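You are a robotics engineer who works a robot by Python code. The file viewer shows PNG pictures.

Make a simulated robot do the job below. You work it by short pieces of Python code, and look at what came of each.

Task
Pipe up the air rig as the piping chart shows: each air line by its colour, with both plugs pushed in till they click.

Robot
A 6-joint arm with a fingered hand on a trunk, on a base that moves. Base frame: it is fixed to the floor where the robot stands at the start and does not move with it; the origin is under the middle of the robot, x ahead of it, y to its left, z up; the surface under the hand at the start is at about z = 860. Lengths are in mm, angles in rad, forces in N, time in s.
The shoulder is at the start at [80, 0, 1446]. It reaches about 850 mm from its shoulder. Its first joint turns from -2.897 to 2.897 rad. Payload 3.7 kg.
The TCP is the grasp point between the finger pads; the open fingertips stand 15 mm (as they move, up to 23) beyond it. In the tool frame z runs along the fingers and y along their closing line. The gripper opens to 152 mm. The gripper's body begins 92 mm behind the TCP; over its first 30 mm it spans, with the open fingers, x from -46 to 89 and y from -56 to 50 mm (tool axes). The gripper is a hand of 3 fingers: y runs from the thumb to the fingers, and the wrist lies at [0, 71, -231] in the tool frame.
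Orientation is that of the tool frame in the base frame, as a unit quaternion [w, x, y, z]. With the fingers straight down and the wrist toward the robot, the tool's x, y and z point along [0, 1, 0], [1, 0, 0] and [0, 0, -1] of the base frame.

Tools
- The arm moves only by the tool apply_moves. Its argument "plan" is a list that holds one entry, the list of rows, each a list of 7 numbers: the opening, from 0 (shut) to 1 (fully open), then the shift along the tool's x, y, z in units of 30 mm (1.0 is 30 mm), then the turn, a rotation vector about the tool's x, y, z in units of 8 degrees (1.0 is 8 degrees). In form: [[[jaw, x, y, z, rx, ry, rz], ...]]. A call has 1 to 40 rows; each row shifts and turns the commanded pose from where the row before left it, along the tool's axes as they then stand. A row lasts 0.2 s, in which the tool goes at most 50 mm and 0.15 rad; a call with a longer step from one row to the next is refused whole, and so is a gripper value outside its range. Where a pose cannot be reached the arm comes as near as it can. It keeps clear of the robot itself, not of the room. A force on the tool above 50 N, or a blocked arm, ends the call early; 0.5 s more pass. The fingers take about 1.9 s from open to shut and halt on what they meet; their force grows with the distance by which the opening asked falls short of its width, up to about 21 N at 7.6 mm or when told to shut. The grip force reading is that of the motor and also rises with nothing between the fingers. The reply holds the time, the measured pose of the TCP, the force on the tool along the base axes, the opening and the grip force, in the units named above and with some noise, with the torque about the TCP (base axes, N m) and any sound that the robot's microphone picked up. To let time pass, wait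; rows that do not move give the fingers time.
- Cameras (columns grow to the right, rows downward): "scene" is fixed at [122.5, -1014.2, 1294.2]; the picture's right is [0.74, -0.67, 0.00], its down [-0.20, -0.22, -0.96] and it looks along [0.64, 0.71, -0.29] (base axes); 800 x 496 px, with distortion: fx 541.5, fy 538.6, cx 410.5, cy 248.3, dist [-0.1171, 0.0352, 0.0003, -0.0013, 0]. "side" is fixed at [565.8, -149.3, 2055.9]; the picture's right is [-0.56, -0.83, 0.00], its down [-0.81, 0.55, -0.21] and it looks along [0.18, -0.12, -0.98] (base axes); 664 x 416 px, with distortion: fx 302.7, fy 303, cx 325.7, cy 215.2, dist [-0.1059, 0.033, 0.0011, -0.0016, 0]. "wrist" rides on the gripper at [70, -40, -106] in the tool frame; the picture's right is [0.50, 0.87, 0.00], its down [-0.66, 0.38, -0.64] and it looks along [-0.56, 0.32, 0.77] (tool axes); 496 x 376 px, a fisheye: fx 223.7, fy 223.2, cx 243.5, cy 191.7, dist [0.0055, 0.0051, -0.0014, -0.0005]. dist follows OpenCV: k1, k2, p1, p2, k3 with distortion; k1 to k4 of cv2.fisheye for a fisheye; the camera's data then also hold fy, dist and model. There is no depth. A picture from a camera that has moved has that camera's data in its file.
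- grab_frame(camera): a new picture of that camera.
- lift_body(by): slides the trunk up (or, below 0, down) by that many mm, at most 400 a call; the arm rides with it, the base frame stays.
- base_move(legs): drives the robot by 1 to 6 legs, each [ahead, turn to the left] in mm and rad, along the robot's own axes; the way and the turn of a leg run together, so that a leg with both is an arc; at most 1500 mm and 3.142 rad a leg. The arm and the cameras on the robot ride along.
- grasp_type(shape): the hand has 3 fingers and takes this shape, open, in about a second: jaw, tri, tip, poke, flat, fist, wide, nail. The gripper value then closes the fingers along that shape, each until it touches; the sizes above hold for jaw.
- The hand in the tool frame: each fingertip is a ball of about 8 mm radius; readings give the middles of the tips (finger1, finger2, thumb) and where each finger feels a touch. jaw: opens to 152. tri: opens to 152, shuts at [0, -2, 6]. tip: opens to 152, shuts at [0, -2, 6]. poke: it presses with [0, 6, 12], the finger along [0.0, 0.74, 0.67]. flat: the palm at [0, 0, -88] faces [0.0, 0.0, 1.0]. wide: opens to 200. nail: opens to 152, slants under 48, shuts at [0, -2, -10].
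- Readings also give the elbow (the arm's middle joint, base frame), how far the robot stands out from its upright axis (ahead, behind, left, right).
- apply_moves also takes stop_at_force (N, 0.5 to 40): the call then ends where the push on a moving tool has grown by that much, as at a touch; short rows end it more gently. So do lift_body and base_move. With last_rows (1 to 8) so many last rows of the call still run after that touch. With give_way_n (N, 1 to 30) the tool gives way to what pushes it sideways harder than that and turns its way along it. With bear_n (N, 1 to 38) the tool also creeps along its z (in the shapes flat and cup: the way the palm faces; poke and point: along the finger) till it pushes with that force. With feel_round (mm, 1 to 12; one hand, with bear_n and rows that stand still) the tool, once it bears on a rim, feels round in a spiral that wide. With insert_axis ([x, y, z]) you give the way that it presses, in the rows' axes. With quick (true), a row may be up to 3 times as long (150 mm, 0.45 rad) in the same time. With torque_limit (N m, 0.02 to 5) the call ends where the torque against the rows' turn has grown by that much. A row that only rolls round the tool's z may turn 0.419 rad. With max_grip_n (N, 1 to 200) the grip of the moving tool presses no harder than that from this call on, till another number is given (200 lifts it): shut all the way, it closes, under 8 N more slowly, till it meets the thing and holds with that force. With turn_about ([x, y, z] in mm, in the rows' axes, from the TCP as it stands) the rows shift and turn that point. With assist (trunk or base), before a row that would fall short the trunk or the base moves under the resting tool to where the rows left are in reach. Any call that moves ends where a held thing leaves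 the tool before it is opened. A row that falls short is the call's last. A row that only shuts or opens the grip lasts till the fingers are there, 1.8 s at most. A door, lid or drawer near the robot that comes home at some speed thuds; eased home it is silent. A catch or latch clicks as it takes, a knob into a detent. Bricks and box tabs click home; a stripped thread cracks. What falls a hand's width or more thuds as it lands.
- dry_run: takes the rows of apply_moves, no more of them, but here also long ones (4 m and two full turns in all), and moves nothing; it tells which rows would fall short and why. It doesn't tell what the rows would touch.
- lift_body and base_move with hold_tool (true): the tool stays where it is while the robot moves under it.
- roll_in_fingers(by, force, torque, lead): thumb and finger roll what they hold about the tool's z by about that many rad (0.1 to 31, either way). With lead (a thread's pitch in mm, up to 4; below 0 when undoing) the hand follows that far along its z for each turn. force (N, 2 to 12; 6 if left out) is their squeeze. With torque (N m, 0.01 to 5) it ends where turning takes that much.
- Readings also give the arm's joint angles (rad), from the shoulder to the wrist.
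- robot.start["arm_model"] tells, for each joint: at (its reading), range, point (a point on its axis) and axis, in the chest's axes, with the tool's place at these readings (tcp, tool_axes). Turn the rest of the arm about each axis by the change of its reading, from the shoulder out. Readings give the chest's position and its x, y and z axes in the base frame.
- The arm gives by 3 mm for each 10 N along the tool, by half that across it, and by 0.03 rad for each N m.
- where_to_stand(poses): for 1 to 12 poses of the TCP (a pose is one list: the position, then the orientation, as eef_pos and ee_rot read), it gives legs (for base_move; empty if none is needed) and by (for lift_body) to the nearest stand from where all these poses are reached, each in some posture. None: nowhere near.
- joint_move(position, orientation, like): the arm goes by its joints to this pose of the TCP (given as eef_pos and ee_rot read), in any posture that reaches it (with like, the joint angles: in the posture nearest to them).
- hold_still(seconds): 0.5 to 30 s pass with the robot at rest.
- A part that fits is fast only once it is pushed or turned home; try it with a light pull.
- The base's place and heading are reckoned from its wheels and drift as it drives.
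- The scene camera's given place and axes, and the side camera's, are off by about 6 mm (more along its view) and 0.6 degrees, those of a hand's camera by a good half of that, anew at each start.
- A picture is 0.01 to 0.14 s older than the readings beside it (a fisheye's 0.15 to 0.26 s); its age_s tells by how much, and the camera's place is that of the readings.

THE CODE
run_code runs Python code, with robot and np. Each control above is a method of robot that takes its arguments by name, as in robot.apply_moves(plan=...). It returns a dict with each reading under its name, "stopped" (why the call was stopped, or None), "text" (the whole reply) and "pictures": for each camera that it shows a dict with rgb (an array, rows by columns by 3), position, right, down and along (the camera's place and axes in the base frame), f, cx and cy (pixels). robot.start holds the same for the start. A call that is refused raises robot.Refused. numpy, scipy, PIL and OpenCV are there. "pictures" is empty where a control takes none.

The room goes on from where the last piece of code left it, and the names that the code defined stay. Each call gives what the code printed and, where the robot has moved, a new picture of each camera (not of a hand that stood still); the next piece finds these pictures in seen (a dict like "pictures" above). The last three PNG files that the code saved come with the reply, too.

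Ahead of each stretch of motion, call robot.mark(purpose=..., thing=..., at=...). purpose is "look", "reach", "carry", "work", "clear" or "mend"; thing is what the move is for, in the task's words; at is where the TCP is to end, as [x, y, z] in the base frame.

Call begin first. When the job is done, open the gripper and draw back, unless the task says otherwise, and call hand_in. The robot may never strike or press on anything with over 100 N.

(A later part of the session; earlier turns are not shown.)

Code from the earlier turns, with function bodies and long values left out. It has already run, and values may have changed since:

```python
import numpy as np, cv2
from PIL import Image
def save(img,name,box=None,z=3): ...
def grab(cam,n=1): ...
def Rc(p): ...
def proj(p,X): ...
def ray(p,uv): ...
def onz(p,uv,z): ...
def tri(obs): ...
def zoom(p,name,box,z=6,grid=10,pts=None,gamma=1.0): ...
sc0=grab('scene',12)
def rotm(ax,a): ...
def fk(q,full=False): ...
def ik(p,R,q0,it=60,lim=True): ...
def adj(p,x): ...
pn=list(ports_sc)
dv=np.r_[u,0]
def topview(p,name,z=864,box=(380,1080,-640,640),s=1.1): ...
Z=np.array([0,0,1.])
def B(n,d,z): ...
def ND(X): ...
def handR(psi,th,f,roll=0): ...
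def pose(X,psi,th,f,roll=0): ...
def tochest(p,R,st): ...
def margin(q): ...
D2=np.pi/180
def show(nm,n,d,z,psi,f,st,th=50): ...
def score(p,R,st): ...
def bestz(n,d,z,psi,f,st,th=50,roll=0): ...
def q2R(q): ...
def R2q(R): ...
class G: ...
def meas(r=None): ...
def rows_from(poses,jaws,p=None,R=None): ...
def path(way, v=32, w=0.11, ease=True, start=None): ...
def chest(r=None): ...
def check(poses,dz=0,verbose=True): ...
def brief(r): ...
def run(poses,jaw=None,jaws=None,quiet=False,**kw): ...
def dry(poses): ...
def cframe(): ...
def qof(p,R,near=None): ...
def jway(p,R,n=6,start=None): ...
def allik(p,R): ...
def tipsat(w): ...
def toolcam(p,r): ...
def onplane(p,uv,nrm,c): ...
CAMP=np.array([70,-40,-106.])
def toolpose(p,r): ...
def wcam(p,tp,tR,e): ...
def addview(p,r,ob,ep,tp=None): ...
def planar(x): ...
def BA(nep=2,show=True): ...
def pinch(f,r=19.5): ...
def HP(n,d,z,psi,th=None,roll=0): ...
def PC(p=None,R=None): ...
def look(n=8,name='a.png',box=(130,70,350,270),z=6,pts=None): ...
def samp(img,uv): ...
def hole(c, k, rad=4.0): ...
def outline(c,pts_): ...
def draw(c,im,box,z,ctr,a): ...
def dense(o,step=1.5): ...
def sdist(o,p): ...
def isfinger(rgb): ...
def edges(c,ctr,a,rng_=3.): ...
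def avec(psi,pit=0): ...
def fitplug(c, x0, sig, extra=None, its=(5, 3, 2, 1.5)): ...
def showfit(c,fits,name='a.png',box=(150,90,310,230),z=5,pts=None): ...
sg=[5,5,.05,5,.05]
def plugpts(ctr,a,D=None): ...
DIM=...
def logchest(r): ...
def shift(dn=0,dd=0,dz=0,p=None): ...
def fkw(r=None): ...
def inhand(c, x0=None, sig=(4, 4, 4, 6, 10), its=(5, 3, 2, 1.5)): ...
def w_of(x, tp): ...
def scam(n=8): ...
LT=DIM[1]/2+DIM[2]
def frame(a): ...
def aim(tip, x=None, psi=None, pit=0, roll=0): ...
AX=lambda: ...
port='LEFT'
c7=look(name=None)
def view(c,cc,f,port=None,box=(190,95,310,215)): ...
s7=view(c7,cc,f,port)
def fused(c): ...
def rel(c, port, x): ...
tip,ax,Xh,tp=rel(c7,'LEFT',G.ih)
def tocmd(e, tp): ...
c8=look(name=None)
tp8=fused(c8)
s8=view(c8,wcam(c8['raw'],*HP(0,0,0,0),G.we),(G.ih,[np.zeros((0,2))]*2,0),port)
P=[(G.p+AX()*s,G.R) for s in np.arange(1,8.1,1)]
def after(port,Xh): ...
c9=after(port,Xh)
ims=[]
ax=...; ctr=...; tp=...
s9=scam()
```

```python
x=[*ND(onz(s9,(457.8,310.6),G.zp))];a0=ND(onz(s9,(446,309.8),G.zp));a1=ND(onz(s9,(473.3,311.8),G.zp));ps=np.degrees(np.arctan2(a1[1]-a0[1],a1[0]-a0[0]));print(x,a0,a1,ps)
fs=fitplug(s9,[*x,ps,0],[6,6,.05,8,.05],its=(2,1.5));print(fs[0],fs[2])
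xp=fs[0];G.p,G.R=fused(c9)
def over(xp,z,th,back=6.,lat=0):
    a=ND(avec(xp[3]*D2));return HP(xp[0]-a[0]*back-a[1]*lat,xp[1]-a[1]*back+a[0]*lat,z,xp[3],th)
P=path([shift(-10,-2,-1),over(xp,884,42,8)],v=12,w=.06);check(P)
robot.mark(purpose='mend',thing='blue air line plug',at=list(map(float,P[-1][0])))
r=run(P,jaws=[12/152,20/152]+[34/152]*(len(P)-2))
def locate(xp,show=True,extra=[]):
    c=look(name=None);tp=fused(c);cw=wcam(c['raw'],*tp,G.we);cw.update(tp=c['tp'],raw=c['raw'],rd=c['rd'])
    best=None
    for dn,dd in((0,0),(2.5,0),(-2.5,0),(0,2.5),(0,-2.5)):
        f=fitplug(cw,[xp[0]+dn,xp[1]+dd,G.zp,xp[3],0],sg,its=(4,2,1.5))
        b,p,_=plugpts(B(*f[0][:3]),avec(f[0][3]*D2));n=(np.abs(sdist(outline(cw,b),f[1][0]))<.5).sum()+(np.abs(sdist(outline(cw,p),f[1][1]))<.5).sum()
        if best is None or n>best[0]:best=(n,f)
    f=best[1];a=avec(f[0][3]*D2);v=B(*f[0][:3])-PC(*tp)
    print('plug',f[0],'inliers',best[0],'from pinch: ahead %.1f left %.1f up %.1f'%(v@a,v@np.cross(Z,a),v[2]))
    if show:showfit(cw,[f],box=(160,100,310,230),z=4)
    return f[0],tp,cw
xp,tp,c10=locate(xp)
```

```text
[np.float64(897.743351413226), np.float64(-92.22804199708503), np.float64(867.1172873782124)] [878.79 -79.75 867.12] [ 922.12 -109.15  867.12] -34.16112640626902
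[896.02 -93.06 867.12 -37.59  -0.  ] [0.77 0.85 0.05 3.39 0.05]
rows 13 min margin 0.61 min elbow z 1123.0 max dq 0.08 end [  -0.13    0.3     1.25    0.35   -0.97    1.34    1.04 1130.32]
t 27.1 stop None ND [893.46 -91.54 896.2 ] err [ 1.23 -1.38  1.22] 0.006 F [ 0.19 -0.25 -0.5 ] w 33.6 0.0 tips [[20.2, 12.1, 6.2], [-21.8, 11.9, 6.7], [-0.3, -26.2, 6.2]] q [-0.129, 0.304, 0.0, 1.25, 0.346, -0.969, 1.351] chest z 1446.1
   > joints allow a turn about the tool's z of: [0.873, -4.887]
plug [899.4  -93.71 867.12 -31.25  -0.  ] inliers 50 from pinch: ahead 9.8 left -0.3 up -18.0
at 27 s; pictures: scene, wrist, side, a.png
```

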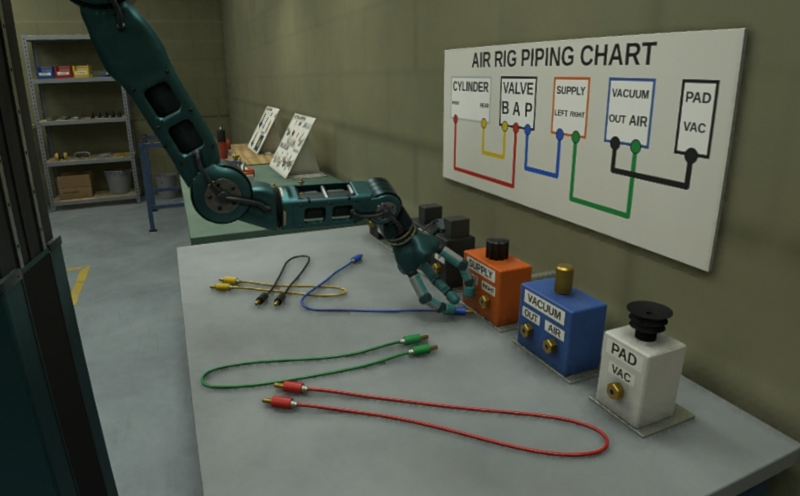

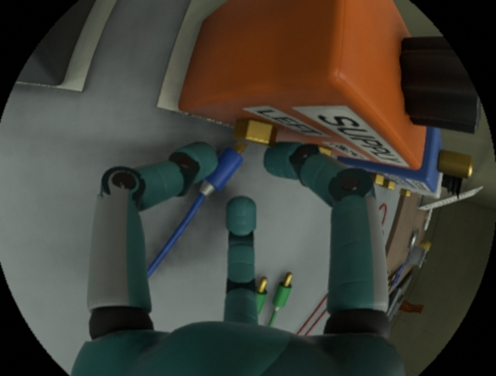

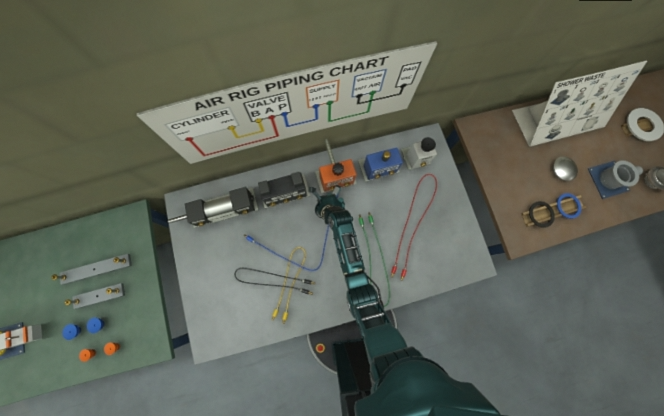

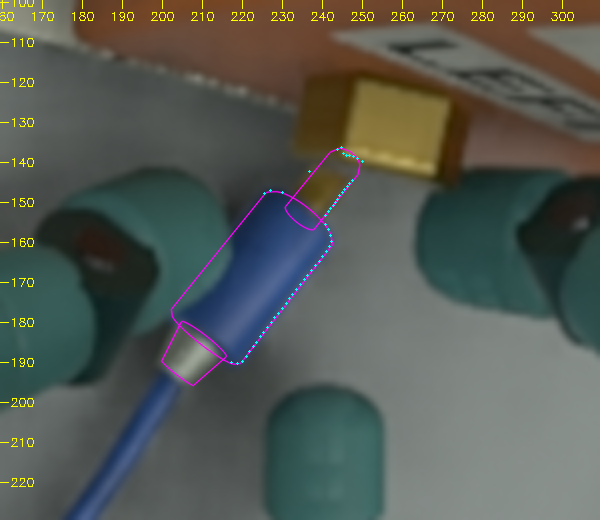

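```python
def tgt(xp,z,th,back=6.,psi=None,lat=0):
    a=ND(avec(xp[3]*D2));return HP(xp[0]-a[0]*back-a[1]*lat,xp[1]-a[1]*back+a[0]*lat,z,xp[3] if psi is None else psi,th)
E=[tocmd(tgt(xp,z,42,b,-38),tp) for z,b in((881,8.5),(876,7.5),(873,7.2),(871.3,7),(870.5,7),(869.5,7),(868.3,7),(867.7,7),(867.7,7),(867.7,7))]
r=run(E,jaws=[34/152]*5+[29/152,22/152,17/152,17/152,17/152])
c11=look(name=None);print(ND(PC(*fused(c11))))
def lvl(t,th):
    p0,R0=HP(0,0,0,0,th);return ND(p0+R0@np.array(t))
print([lvl(t,42) for t in r['fingertips']])
s=scam();Image.fromarray(np.hstack([zoom(c11,None,(170,110,300,214),5,gamma=.7),zoom(s,None,(420,270,490,322),10,gamma=.7)])).save('a.png')
```

```text
t 29.9 stop None ND [896.4  -92.15 883.1 ] err [ 1.94 -0.18  5.54] 0.006 F [-0.66  0.73  5.6 ] w 21.6 15.1 tips [[1.2, 0.7, -1.8], [-12.1, 6.3, 2.6], [0.5, -13.7, 3.4]] q [-0.122, 0.321, 0.0, 1.166, 0.377, -0.906, 1.311] chest z 1446.2
   > mean force: [-0.49, 0.52, 5.73]
   > touch: [[-2.5, -2.1, 5.3], [-12.2, 1.2, 8.5], [-4.0, -10.4, 5.0]]
   > joints allow a turn about the tool's z of: [0.873, -2.094]
[893.92 -89.18 871.2 ]
[array([ 3.06, -0.01, 13.25]), array([ -0.48, -11.51,   4.15]), array([ 0.74, 12.11,  4.16])]
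at 30 s; pictures: scene, wrist, side, a.png
```

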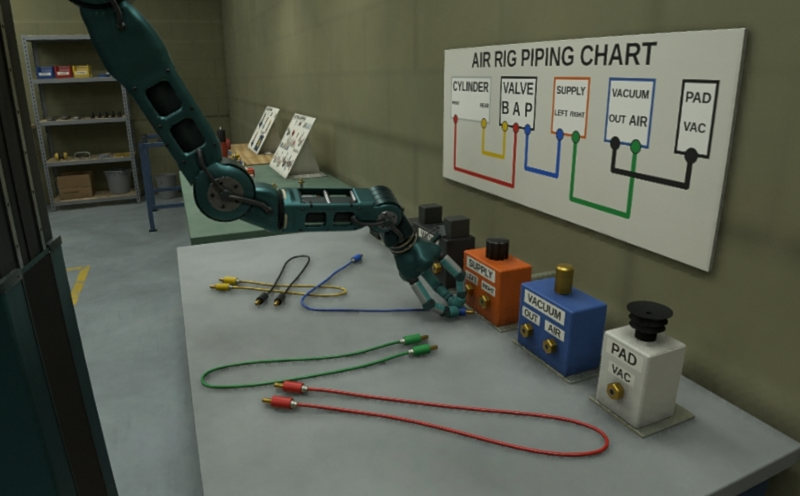

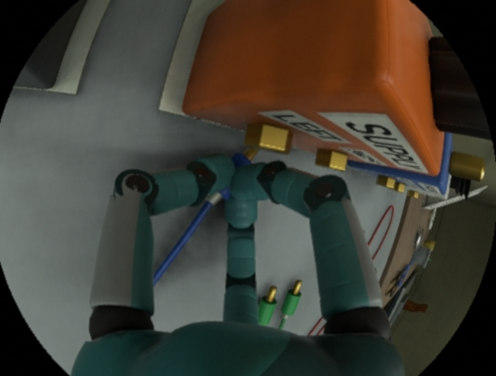

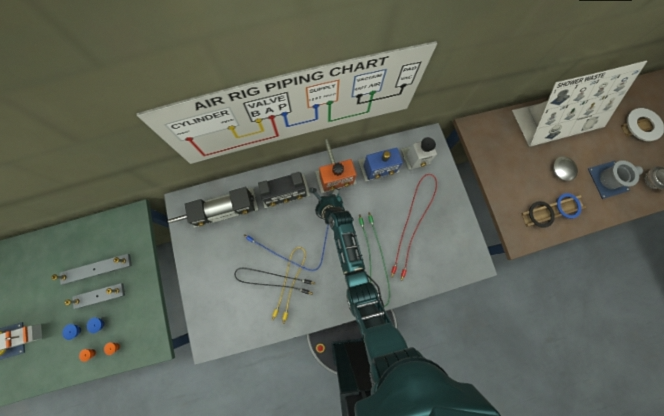

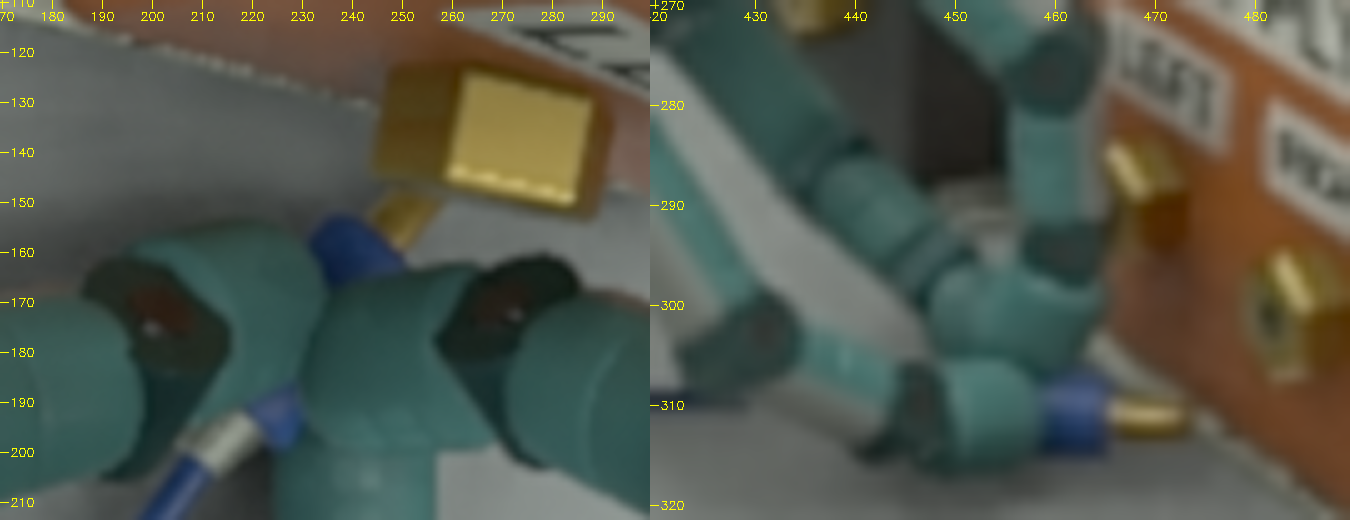

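```python
tp=fused(c11);pc=ND(PC(*tp));pc0=ND(PC())
E=path([HP(pc0[0]-6,pc0[1]+4,pc0[2]+4.5,-37,42),HP(pc0[0]-32,pc0[1]+9,pc0[2]+4.5,-20,42)],v=12,w=.08)
n1=len(E);E+=[E[-1]]*2
E+=path([HP(pc0[0]-33,pc0[1]+9.4,pc0[2]+10,-20,35)],v=5,w=.05,start=E[-1])
r=run(E,jaws=[17/152]*n1+[34/152]*(len(E)-n1))
pc=ND(PC());xp,tp,c12=locate([pc[0]+7.5,pc[1]-2.5,G.zp,-20,0])
```

```text
t 33.5 stop None ND [863.89 -82.35 888.3 ] err [ 0.71 -0.27  1.2 ] 0.005 F [ 0.47 -0.48 -0.6 ] w 32.8 0.1 tips [[21.1, 12.0, 6.1], [-22.0, 12.4, 6.1], [0.1, -26.3, 7.2]] q [-0.014, 0.279, 0.0, 1.311, 0.555, -1.288, 0.998] chest z 1446.8
   > joints allow a turn about the tool's z of: [1.396, -4.363]
plug [869.2  -84.15 867.12 -20.2    0.  ] inliers 98 from pinch: ahead 10.6 left -0.1 up -10.7
at 34 s; pictures: scene, wrist, side, a.png
```

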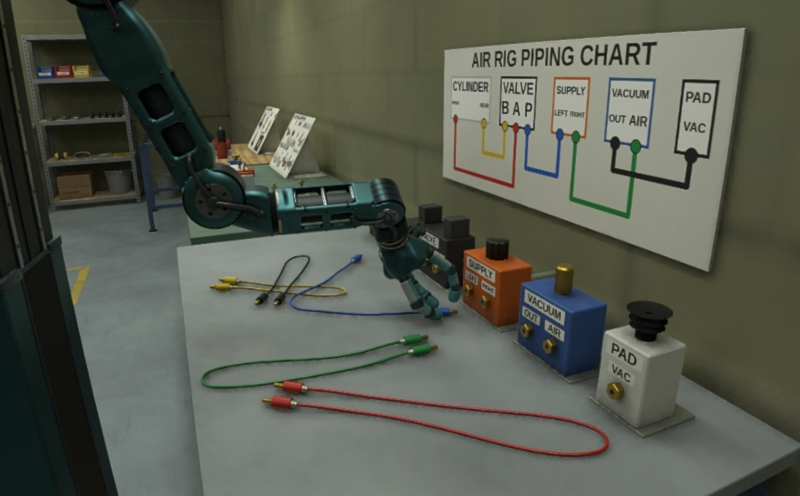

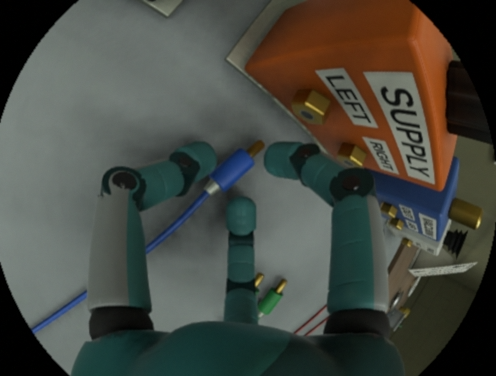

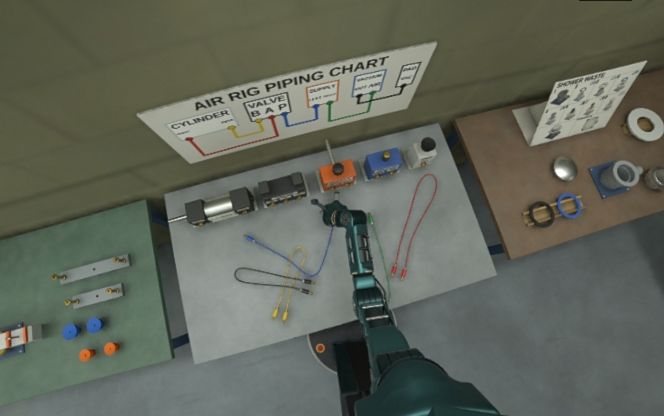

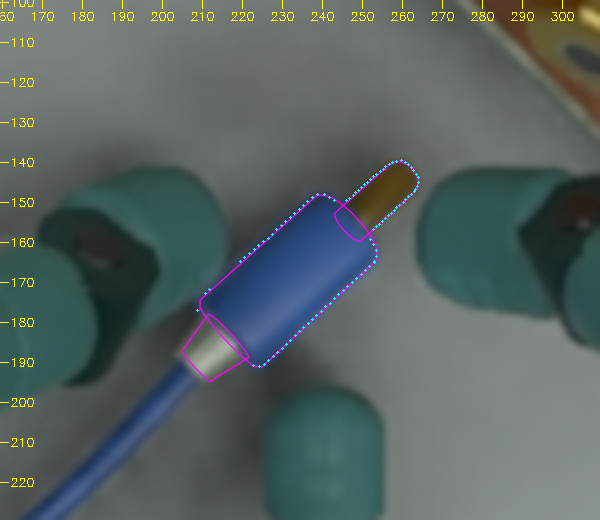

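```python
TH=35*D2
E=[tocmd(tgt(xp,z,35,b),tp) for z,b in((874,8.5),(871.2,7.3),(869.8,7),(869.6,7))]
r=run(E,jaws=[28/152,24/152,24/152,24/152],quiet=True);print(r['force'],r['grip_width'],[l for l in r['text'].split('\n') if 'touch' in l])
E=[shift(0,0,-.4),shift(0,0,-.8),shift(0,0,-.8),shift(0,0,-.8)]
r=run(E,jaw=0,max_grip_n=4)
def state(name='a.png',x0=None,its=(4,2,1.5)):
    c=look(name=None);print('pinch ref',ND(PC(*fused(c))),'tips',[lvl(t,TH/D2) for t in G.r['fingertips']])
    cc,f=inhand(c,x0,its=its);s=scam();u=proj(G.SC,PC())[0].astype(int);b=np.array([u[0]-35,u[1]-30,u[0]+35,u[1]+22]);im=zoom(s,None,b,10,gamma=.7)
    draw(s,im,b,10,*w_of(f[0],fused(c)))
    if name:Image.fromarray(np.hstack([showfit(cc,[f],None,(175,110,305,214),5),im])).save(name)
    return c,f[0]
c13,ih=state(x0=[7,0,-1.7,0,0])
```

```text
[0.4, -0.7, 2.5] 23.2 ['touch: [-, -, [-5.0, -20.1, 15.5]]']
t 36.1 stop None ND [867.83 -84.1  881.8 ] err [ 1.31 -0.68  3.74] 0.007 F [-0.7  -0.12  1.7 ] w 14.6 4.1 tips [[10.4, 5.4, 4.8], [-14.4, 8.0, 5.4], [-0.3, -14.9, 6.2]] q [-0.014, 0.297, 0.0, 1.251, 0.56, -1.251, 0.983] chest z 1446.8
   > mean force: [-0.26, 0.27, 2.91]
   > touch: [[7.6, 4.9, 10.7], [-12.2, 3.5, 8.3], [-4.0, -11.6, 5.9]]
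   > joints allow a turn about the tool's z of: [1.396, -4.363]
pinch ref [863.47 -81.53 869.8 ] tips [array([16.89,  0.52, 13.29]), array([  0.7 , -14.13,   1.23]), array([ 1.79, 12.75,  1.01])]
in hand [ 6.34 -1.02 -1.67 -3.4   0.78] +- [0.54 0.46 0.72 1.38 2.52] tip [36.34 -2.8  -1.26] mid [ 1.24 -0.69  1.12]
at 36 s; pictures: scene, wrist, side, a.png
```

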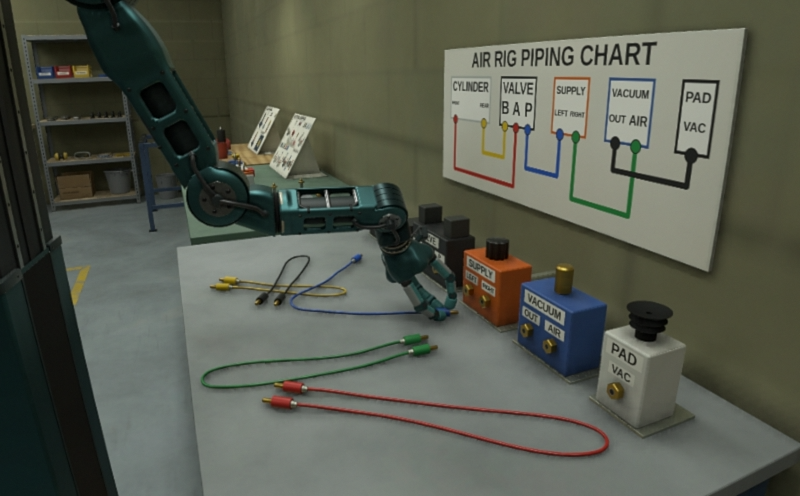

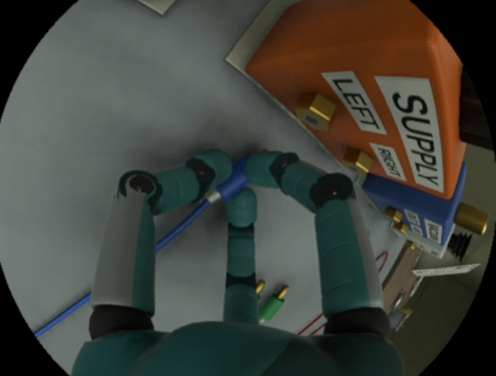

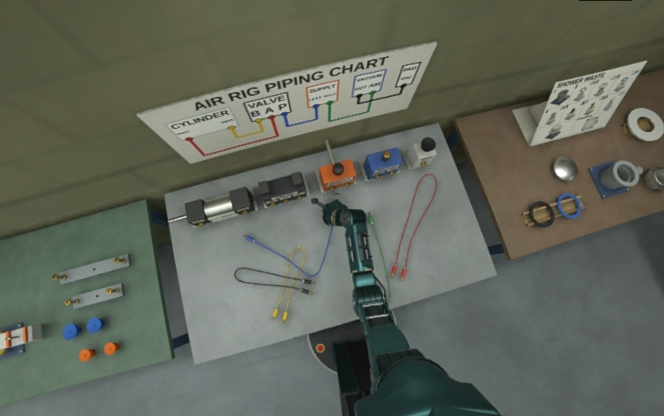

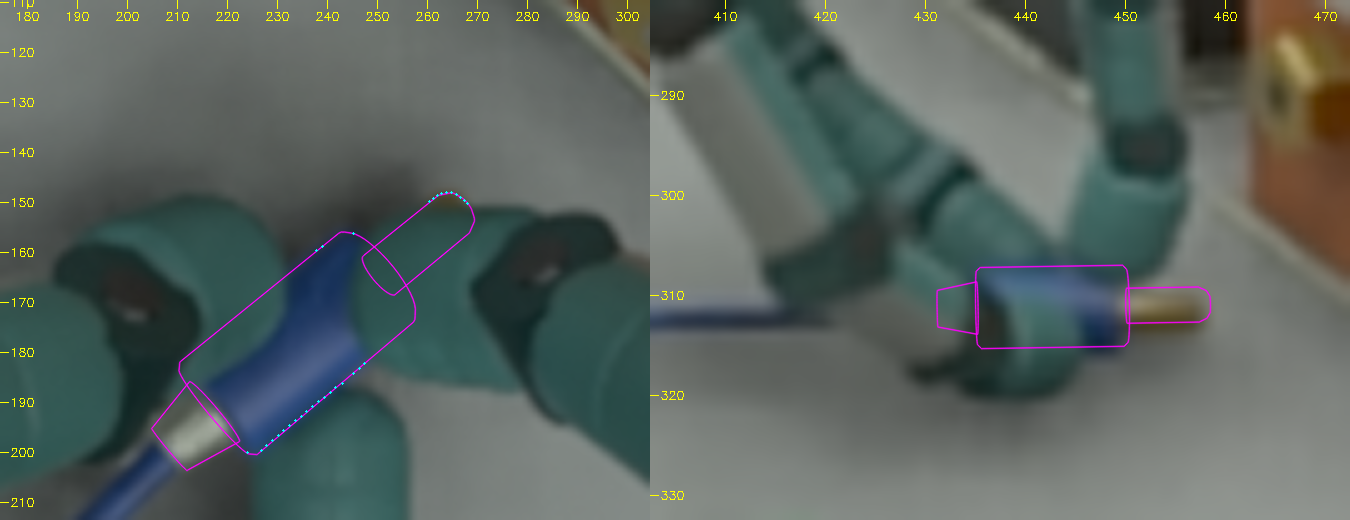

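```python
robot.mark(purpose='carry',thing='blue air line plug',at=list(map(float,HP(870,-85,904,0)[0])))
pc0=ND(PC());P=path([HP(pc0[0]-1,pc0[1],pc0[2]+12,-19),HP(pc0[0]-4,pc0[1]-1,pc0[2]+34,-10)],v=12,w=.06)
r=run(P)
c14,ih=state(x0=[6.3,-1,-3,-3,-10])
```

```text
t 38.0 stop None ND [862.17 -83.87 913.5 ] err [-0.52 -0.24  1.42] 0.005 F [ 0.63 -0.32 -0.5 ] w 14.0 3.0 tips [[9.9, 5.6, 6.3], [-14.4, 8.0, 5.4], [-0.3, -14.9, 6.2]] q [0.038, 0.295, 0.0, 1.381, 0.595, -1.484, 0.857] chest z 1446.8
   > touch: [[5.9, 3.7, 12.9], [-12.1, 2.4, 8.8], [-4.2, -11.2, 7.1]]
   > joints allow a turn about the tool's z of: [1.571, -4.014]
pinch ref [856.73 -82.09 902.4 ] tips [array([17.48,  0.1 , 11.87]), array([  0.7 , -14.13,   1.23]), array([ 1.79, 12.75,  1.01])]
in hand [ 6.33 -0.99 -1.92 -3.63 -0.73] +- [0.38 0.43 0.71 0.99 1.8 ] tip [36.33 -2.89 -2.3 ] mid [ 1.24 -0.69  1.12]
at 38 s; pictures: scene, wrist, side, a.png
```

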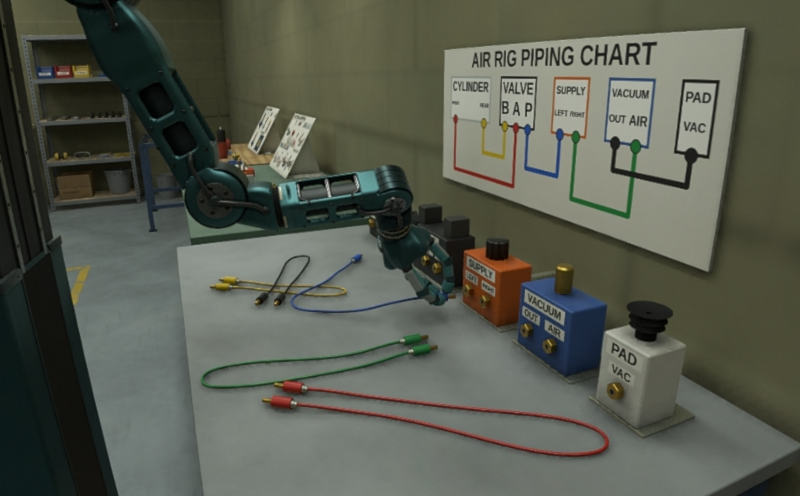

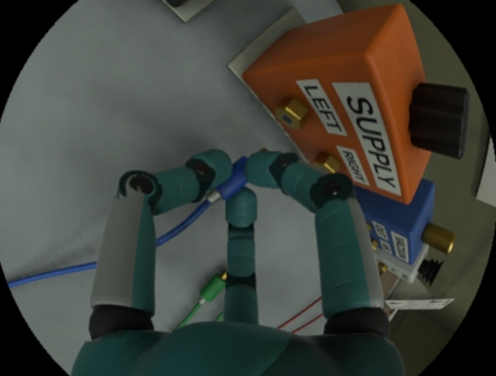

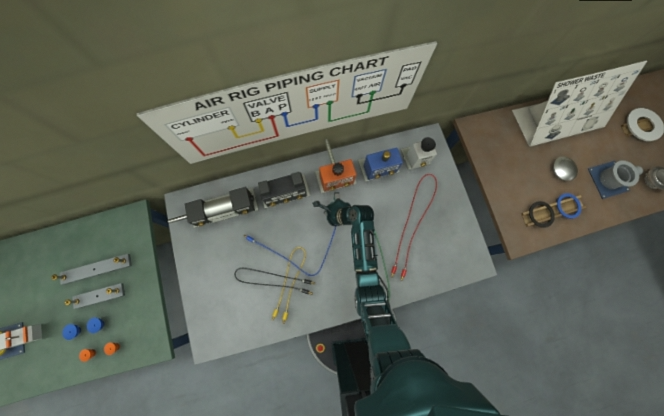

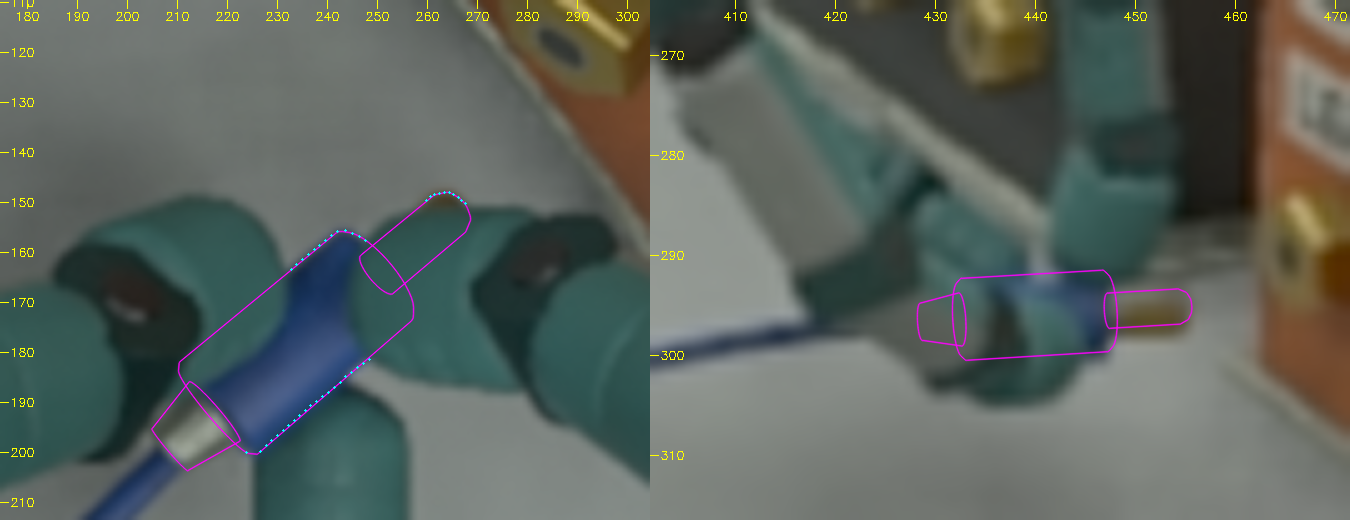

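```python
def debias(x,dz=-1.2):
    cam=lvl(CAMP,TH/D2);x=np.array(x,float);d=x[:3]+[15,0,0]-cam;x[:3]+=d*dz/d[2];return x
G.ih=debias(ih);print(G.ih)
tp=fused(c14);cw=wcam(c14['raw'],*tp,G.we);uv,o,s=hole(cw,'LEFT',6);print(uv,o,s)
addview(c14['raw'],c14['rd'],{'LEFT':(*uv,.3)},1,tp)
for c in (c12,c9):
    cw=wcam(c['raw'],*fused(c),G.we);uv,o,s=hole(cw,'LEFT',6);print(uv,o,s);addview(c['raw'],c['rd'],{'LEFT':(*uv,.4)},1,fused(c))
BA()
for k in ('P','LEFT','RIGHT'):print(k,ND(G.X[k]),G.sdX[k])
e=tocmd(aim(G.X['LEFT']-AX()*10),tp)
P=path([e],v=8,w=.06);check(P);r=run(P)
c15,ih=state(x0=ih,its=(2,1.5));s15=scam(16)
tip,ax,Xh,tp=rel(c15,'LEFT',debias(ih))
ctr,ax=w_of(debias(ih),tp);off=G.X['LEFT']-Xh
box=np.array([444,279,476,301]);im=zoom(s15,None,box,20,gamma=.6,grid=5);im2=im.copy();draw(s15,im2,box,20,ctr+off,ax)
t=np.linspace(0,6.3,30);cv2.polylines(im2,[((proj(s15,G.X['LEFT']+3.3*(np.outer(np.cos(t),dv)+np.outer(np.sin(t),Z)))-box[:2]+.5)*20).astype(np.int32)],True,(255,255,0),1)
Image.fromarray(np.hstack([im,im2])).save('b.png')
```

```text
[ 6.77 -1.68 -3.12 -3.63 -0.73]
[286.7  119.11] (np.float64(-0.5), np.float64(0.0)) 93.12383
[306.67 114.75] (np.float64(-0.25), np.float64(2.25)) 87.91724
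[247.25 146.35] (np.float64(-1.25), np.float64(-0.5)) 85.31513
cost 22.485735288964165 wrist [ 2.82 -0.09  1.02 -0.15 -0.19 -0.08] +- [1.27 0.74 1.53 0.13 0.14 0.11] z [866.93 904.15] [0.99 1.13] odo [-3.57  5.46  0.34]
0 [ 0.15  0.35 -0.21 -0.    0.02  0.06] 0.99
1 [-0.13 -0.09 -0.16 -0.09  0.04 -0.05] 0.47
2 [-0.68  0.12  0.34  0.02 -0.01 -0.01] 0.19
3 [ 0.49 -0.56  1.45 -0.01 -0.04 -0.02] 0.24
4 [-0.1  -0.08  0.01 -0.    0.   -0.  ] 0.01
5 [ 0.05 -0.12 -0.34  0.04  0.   -0.  ] 0.12
6 [ 0.11 -0.16  0.17 -0.   -0.   -0.  ] 0.02
7 [-0.24  0.69 -0.77  0.    0.01  0.01] 0.14
8 [ 0.38  0.11  0.03  0.   -0.    0.  ] 0.07
P [916.74  48.57 904.17] [1.3  1.3  1.13]
LEFT [917.54 -86.   904.18] [1.3  1.02 1.13]
RIGHT [ 917.95 -144.65  904.14] [1.38 1.56 1.14]
rows 7 min margin 0.4 min elbow z 1132.0 max dq 0.06 end [   0.09    0.4     1.22    0.63   -1.61    0.57    0.4  1146.74]
t 39.9 stop None ND [876.81 -86.09 916.3 ] err [ 0.33 -0.61 -0.64] 0.004 F [-0.31  0.95  0.2 ] w 13.9 2.7 tips [[10.3, 5.7, 4.7], [-14.7, 7.8, 6.3], [-0.3, -14.9, 6.2]] q [0.091, 0.405, 0.0, 1.222, 0.627, -1.609, 0.581] chest z 1446.8
   > touch: [[8.3, 4.2, 13.4], [-12.3, 2.8, 8.3], [-4.1, -11.1, 7.4]]
   > joints allow a turn about the tool's z of: [2.094, -3.665]
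pinch ref [872.4  -85.65 906.36] tips [array([16.88,  0.21, 13.41]), array([  0.93, -14.11,   0.28]), array([ 1.79, 12.75,  1.01])]
in hand [ 6.6  -1.07 -2.59 -4.42 -1.  ] +- [0.35 0.43 0.7  0.95 1.82] tip [36.57 -3.38 -3.11] mid [ 1.36 -0.68  0.64]
hole score 101 tip [909.63 -87.16 902.4 ] axis yaw,pitch [-0.8 -0.5] | tip-hole: map [-7.9  -1.16 -1.78] z [-6.76 -1.79 -1.78] n [-7.91 -0.66  0.23] near [-7.11 -1.44 -1.17]
at 40 s; pictures: scene, wrist, side, a.png, b.png
```

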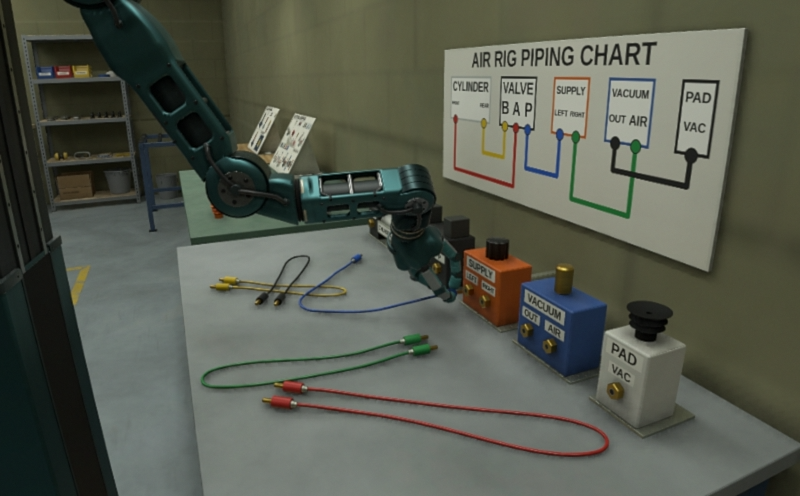

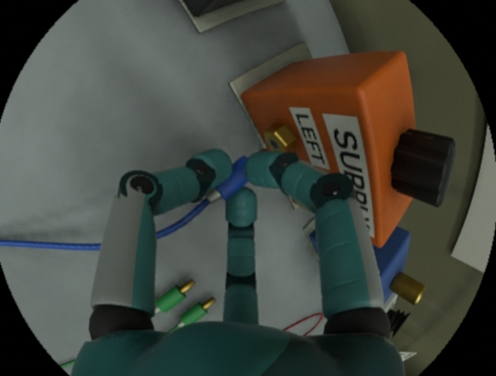

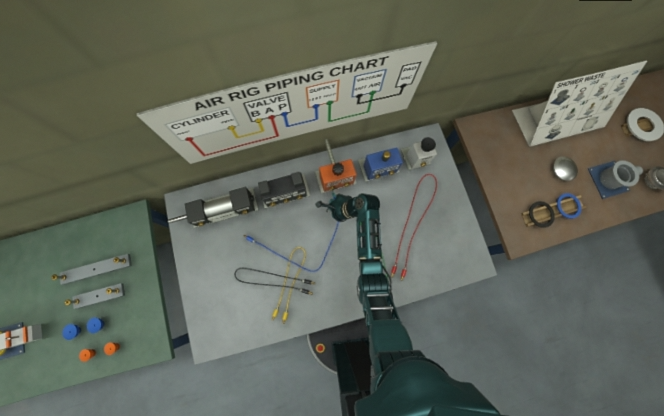

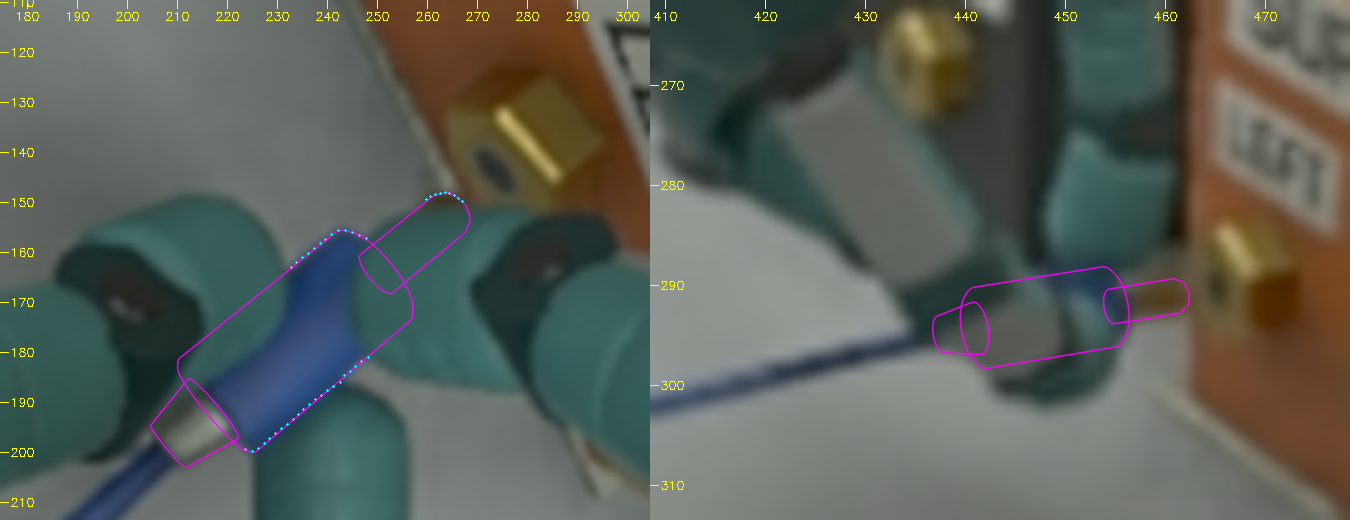

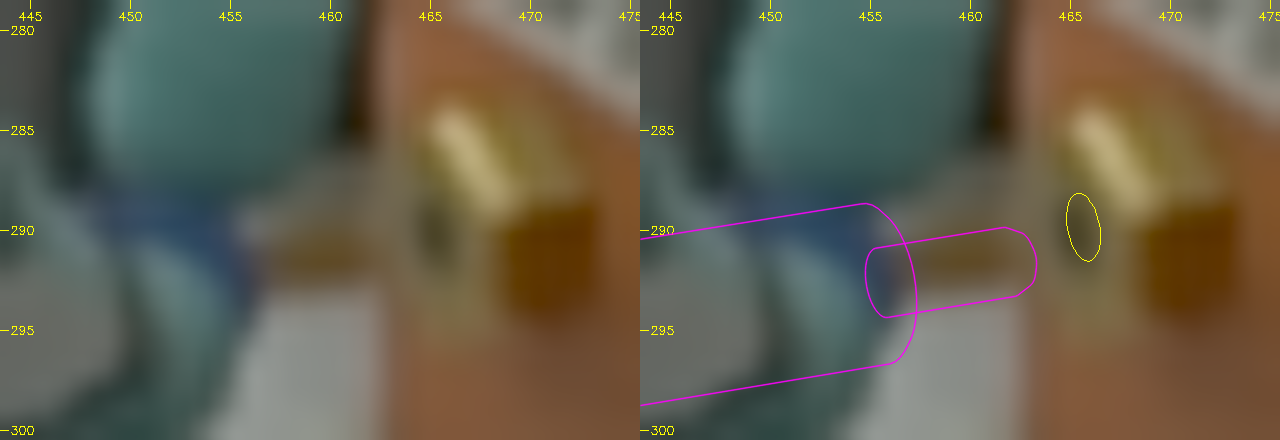

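```python
def pinprofile(s,ctr,ax,s0=19,s1=26,show=True):
    # colour profile across the pin in the scene picture, in mm of height about the model's axis
    h=np.arange(-8,8.01,.25);out=[]
    for a in np.arange(s0,s1+.1,1):
        out.append(samp(s['rgbf'],proj(s,ctr+ax*a)[0]+np.outer(h,proj(s,ctr+ax*a+Z)[0]-proj(s,ctr+ax*a)[0])))
    pr=np.mean(out,0);L=pr.mean(1);g=np.gradient(L,h);lo=h<0
    w=np.clip(-g*lo-.5*(-g*lo).max(),0,None);ch=(pr[:,0]-pr[:,2])/pr.sum(1);w2=np.clip(ch-(ch.max()+max(ch[0],ch[-1]))/2,0,None)
    d=ray(s,proj(s,ctr)[0]);d=d-ax*(d@ax);k=1/np.sqrt(1-(d[2]/np.linalg.norm(d))**2)
    if show:print('lower edge -> centre %.2f'%(w@h/w.sum()+DIM[3]*k),'chroma centre %.2f'%(w2@h/w2.sum()))
    return w@h/w.sum()+DIM[3]*k,w2@h/w2.sum()
def holesc(k,s=None):
    s=s or dict(G.SC,rgbf=sc0['rgbf']);uv,o,sc_=hole(s,k,4);return o
print('hole in scene',{k:tuple(map(float,holesc(k))) for k in pn})
for c,s,x0 in((c15,s15,ih),):
    for dz in(0,-1.2):
        tip,ax,Xh,tp=rel(c,'LEFT',debias(x0,dz));ctr,ax=w_of(debias(x0,dz),tp);pinprofile(s,ctr+G.X['LEFT']-Xh,ax)
print('first try');TH=53*D2
cc,f=inhand(c7,[6.5,1.2,-5.4,5.4,9.9],its=(2,1.5));tip,ax,Xh7,tp7=rel(c7,'LEFT',f[0]);ctr,ax=w_of(f[0],tp7);pinprofile(dict(G.SC,rgbf=s7['rgbf']),ctr+G.X['LEFT']-Xh7,ax)
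cc,f=inhand(c8,f[0],its=(2,1.5));tp8=fused(c8);ctr,ax=w_of(f[0],tp8);print(ND(ctr+ax*LT-G.X['LEFT']));pinprofile(dict(G.SC,rgbf=s8['rgbf']),ctr,ax,18,21)
TH=35*D2
print('check on lying plugs');pinprofile(dict(G.SC,rgbf=s9['rgbf']),B(899.4,-93.7,G.zp),avec(-32*D2),18,24)
```

```text
hole in scene {'FRONT': (2.5, -2.0), 'REAR': (-2.0, -0.25), 'B': (-0.25, -0.25), 'A': (1.5, -1.25), 'P': (1.75, -1.0), 'LEFT': (1.25, -1.25), 'RIGHT': (0.0, -1.0), 'OUT': (-0.5, -0.75), 'AIR': (-0.25, -0.5), 'VAC': (-0.25, -0.5)}
hole score 101 tip [909.14 -86.5  903.6 ] axis yaw,pitch [-0.8 -0.5] | tip-hole: map [-8.4  -0.51 -0.58] z [-7.25 -1.13 -0.58] n [-8.4  -0.    1.42] near [-7.6  -0.79  0.03]
lower edge -> centre -0.47 chroma centre -0.02
hole score 101 tip [909.63 -87.16 902.4 ] axis yaw,pitch [-0.8 -0.5] | tip-hole: map [-7.9  -1.16 -1.78] z [-6.76 -1.79 -1.78] n [-7.91 -0.66  0.23] near [-7.11 -1.44 -1.17]
lower edge -> centre 1.00 chroma centre 1.39
first try
in hand [ 6.63  1.14 -5.52  5.18  9.67] +- [0.49 0.4  0.66 1.16 1.94] tip [36.14  3.82 -0.47] mid [0.81 0.6  3.65]
hole score 141 tip [902.53 -82.28 906.59] axis yaw,pitch [-1.   6.1] | tip-hole: map [-15.     3.72   2.41] z [-15.     3.72   2.41] n [-15.     3.72   2.41] near [-15.     3.72   2.41]
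lower edge -> centre -1.61 chroma centre 2.00
in hand [ 6.3   1.28 -5.18  7.92 16.  ] +- [0.44 0.36 0.59 1.09 1.62] tip [34.92  5.26  3.1 ] mid [0.81 0.6  3.65]
[-0.41  1.21  2.84]
code38:10: RuntimeWarning: invalid value encountered in scalar divide
  if show:print('lower edge -> centre %.2f'%(w@h/w.sum()+DIM[3]*k),'chroma centre %.2f'%(w2@h/w2.sum()))
lower edge -> centre -3.55 chroma centre nan
code38:11: RuntimeWarning: invalid value encountered in scalar divide
  return w@h/w.sum()+DIM[3]*k,w2@h/w2.sum()
check on lying plugs
lower edge -> centre -1.04 chroma centre -1.28
at 40 s; pictures: none, as the robot has not moved
```

```python
G.ih=ih.copy();tip,ax,Xh,tp=rel(c15,'LEFT',G.ih);Xh=tip-B(-7.6,-.7,.3)
robot.mark(purpose='work',thing='blue air line plug',at=list(map(float,aim(Xh+AX()*16)[0])))
P=[tocmd(aim(Xh+AX()*s),tp) for s in [-5.5,-3.5,-2]+list(np.arange(-1,9,1.))]
r=run(P,stop_at_force=2)
c16=after('LEFT',Xh);print(ND(G.p),ND(fkw()[0]),[lvl(t,35) for t in G.r['fingertips']])
```

```text
hole score 101 tip [909.14 -86.5  903.6 ] axis yaw,pitch [-0.8 -0.5] | tip-hole: map [-8.4  -0.51 -0.58] z [-7.25 -1.13 -0.58] n [-8.4  -0.    1.42] near [-7.6  -0.79  0.03]
t 42.2 stop stopped in row 9: the force on the tool changed by as much as was asked; the commanded pose now lies on the row's line, as far along as the tool got ND [886.36 -85.67 917.6 ] err [-5.6  -0.48  1.22] 0.004 F [-1.46 -0.69 -0.7 ] w 14.9 3.0 tips [[10.3, 5.7, 4.7], [-12.9, 8.5, 5.7], [0.0, -16.3, 6.5]] q [0.087, 0.435, 0.0, 1.168, 0.625, -1.59, 0.55] chest z 1446.8
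   > touch: [[7.6, 4.1, 12.9], [-11.8, 2.8, 7.9], [-4.7, -10.7, 7.6]]
   > joints allow a turn about the tool's z of: [2.094, -3.665]
   > stopped in row 9: the force on the tool changed by as much as was asked; the commanded pose now lies on the row's line, as far along as the tool got
tip-hole if unshifted [1.67 0.57 0.31] torque [ 0.01  0.01 -0.03]
[886.36 -85.67 917.6 ] [886.33 -84.65 917.17] [array([16.88,  0.21, 13.41]), array([  2.14, -13.81,   1.87]), array([ 1.6 , 14.12,  0.51])]
at 42 s; pictures: scene, wrist, side, a.png
```

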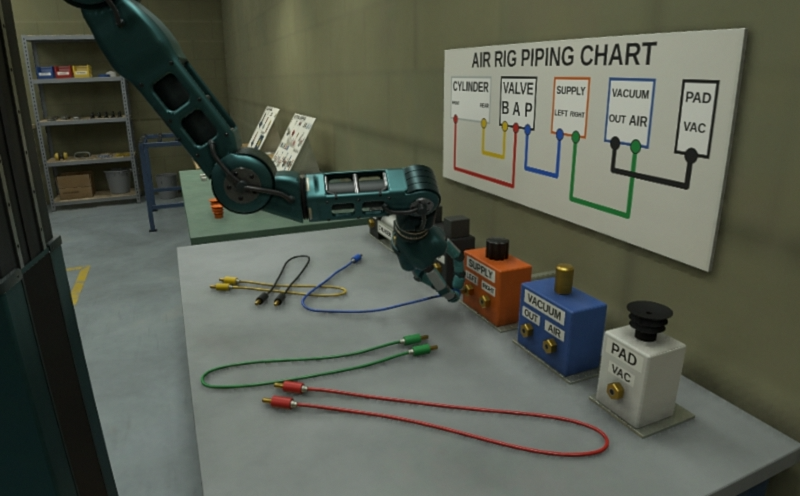

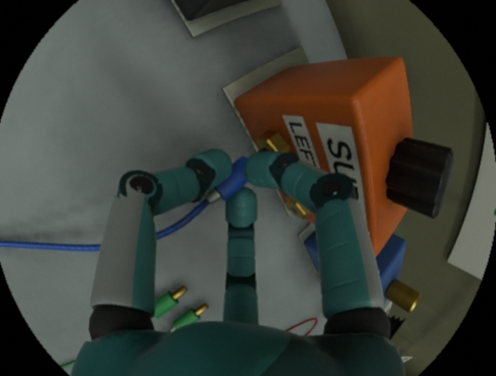

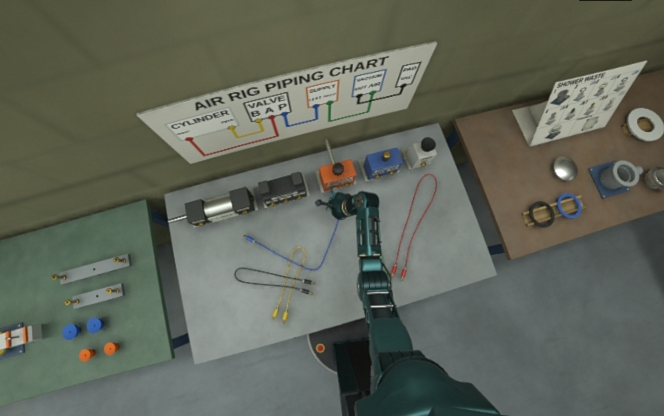

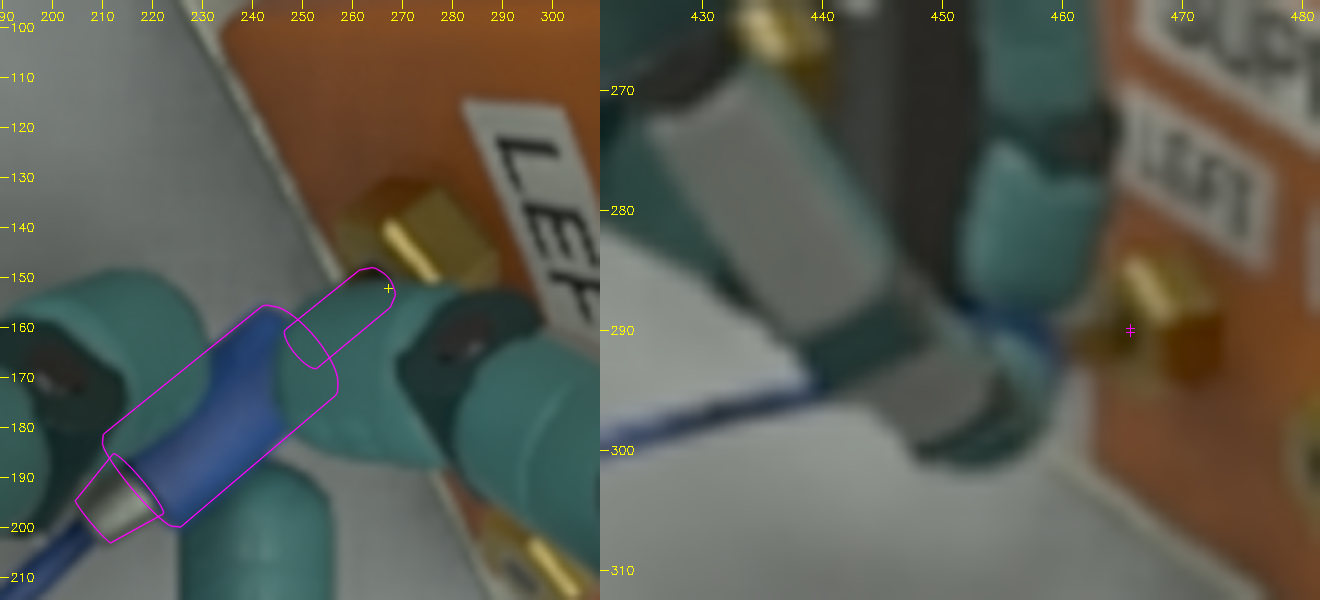

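```python
G.p=fused(c16)[0];G.R=P[-1][1]
r=run([(G.p,G.R)]*4,jaw=0,max_grip_n=9)
c17,ih2=state(x0=G.ih,its=(3,2,1.5))
```

```text
t 43.5 stop None ND [886.58 -85.7  917.5 ] err [ 0.62 -1.1   0.86] 0.004 F [-1.17  0.03  0.4 ] w 14.3 6.2 tips [[8.6, 4.6, 4.8], [-12.9, 8.5, 5.7], [-0.5, -15.3, 6.0]] q [0.087, 0.435, 0.0, 1.166, 0.625, -1.59, 0.55] chest z 1446.8
   > mean force: [-0.66, 0.0, -0.06]
   > touch: [[8.3, 3.0, 12.8], [-12.3, 2.9, 7.7], [-3.8, -11.5, 6.7]]
   > joints allow a turn about the tool's z of: [2.094, -3.665]
pinch ref [881.49 -84.98 905.66] tips [array([15.28,  0.32, 12.17]), array([  2.14, -13.81,   1.87]), array([ 1.37, 13.  ,  0.96])]
in hand [ 5.77 -0.73 -2.39 -2.14  1.55] +- [0.34 0.41 0.68 1.1  2.02] tip [35.81 -1.85 -1.58] mid [ 1.75 -0.41  1.41]
at 44 s; pictures: scene, wrist, side, a.png
```

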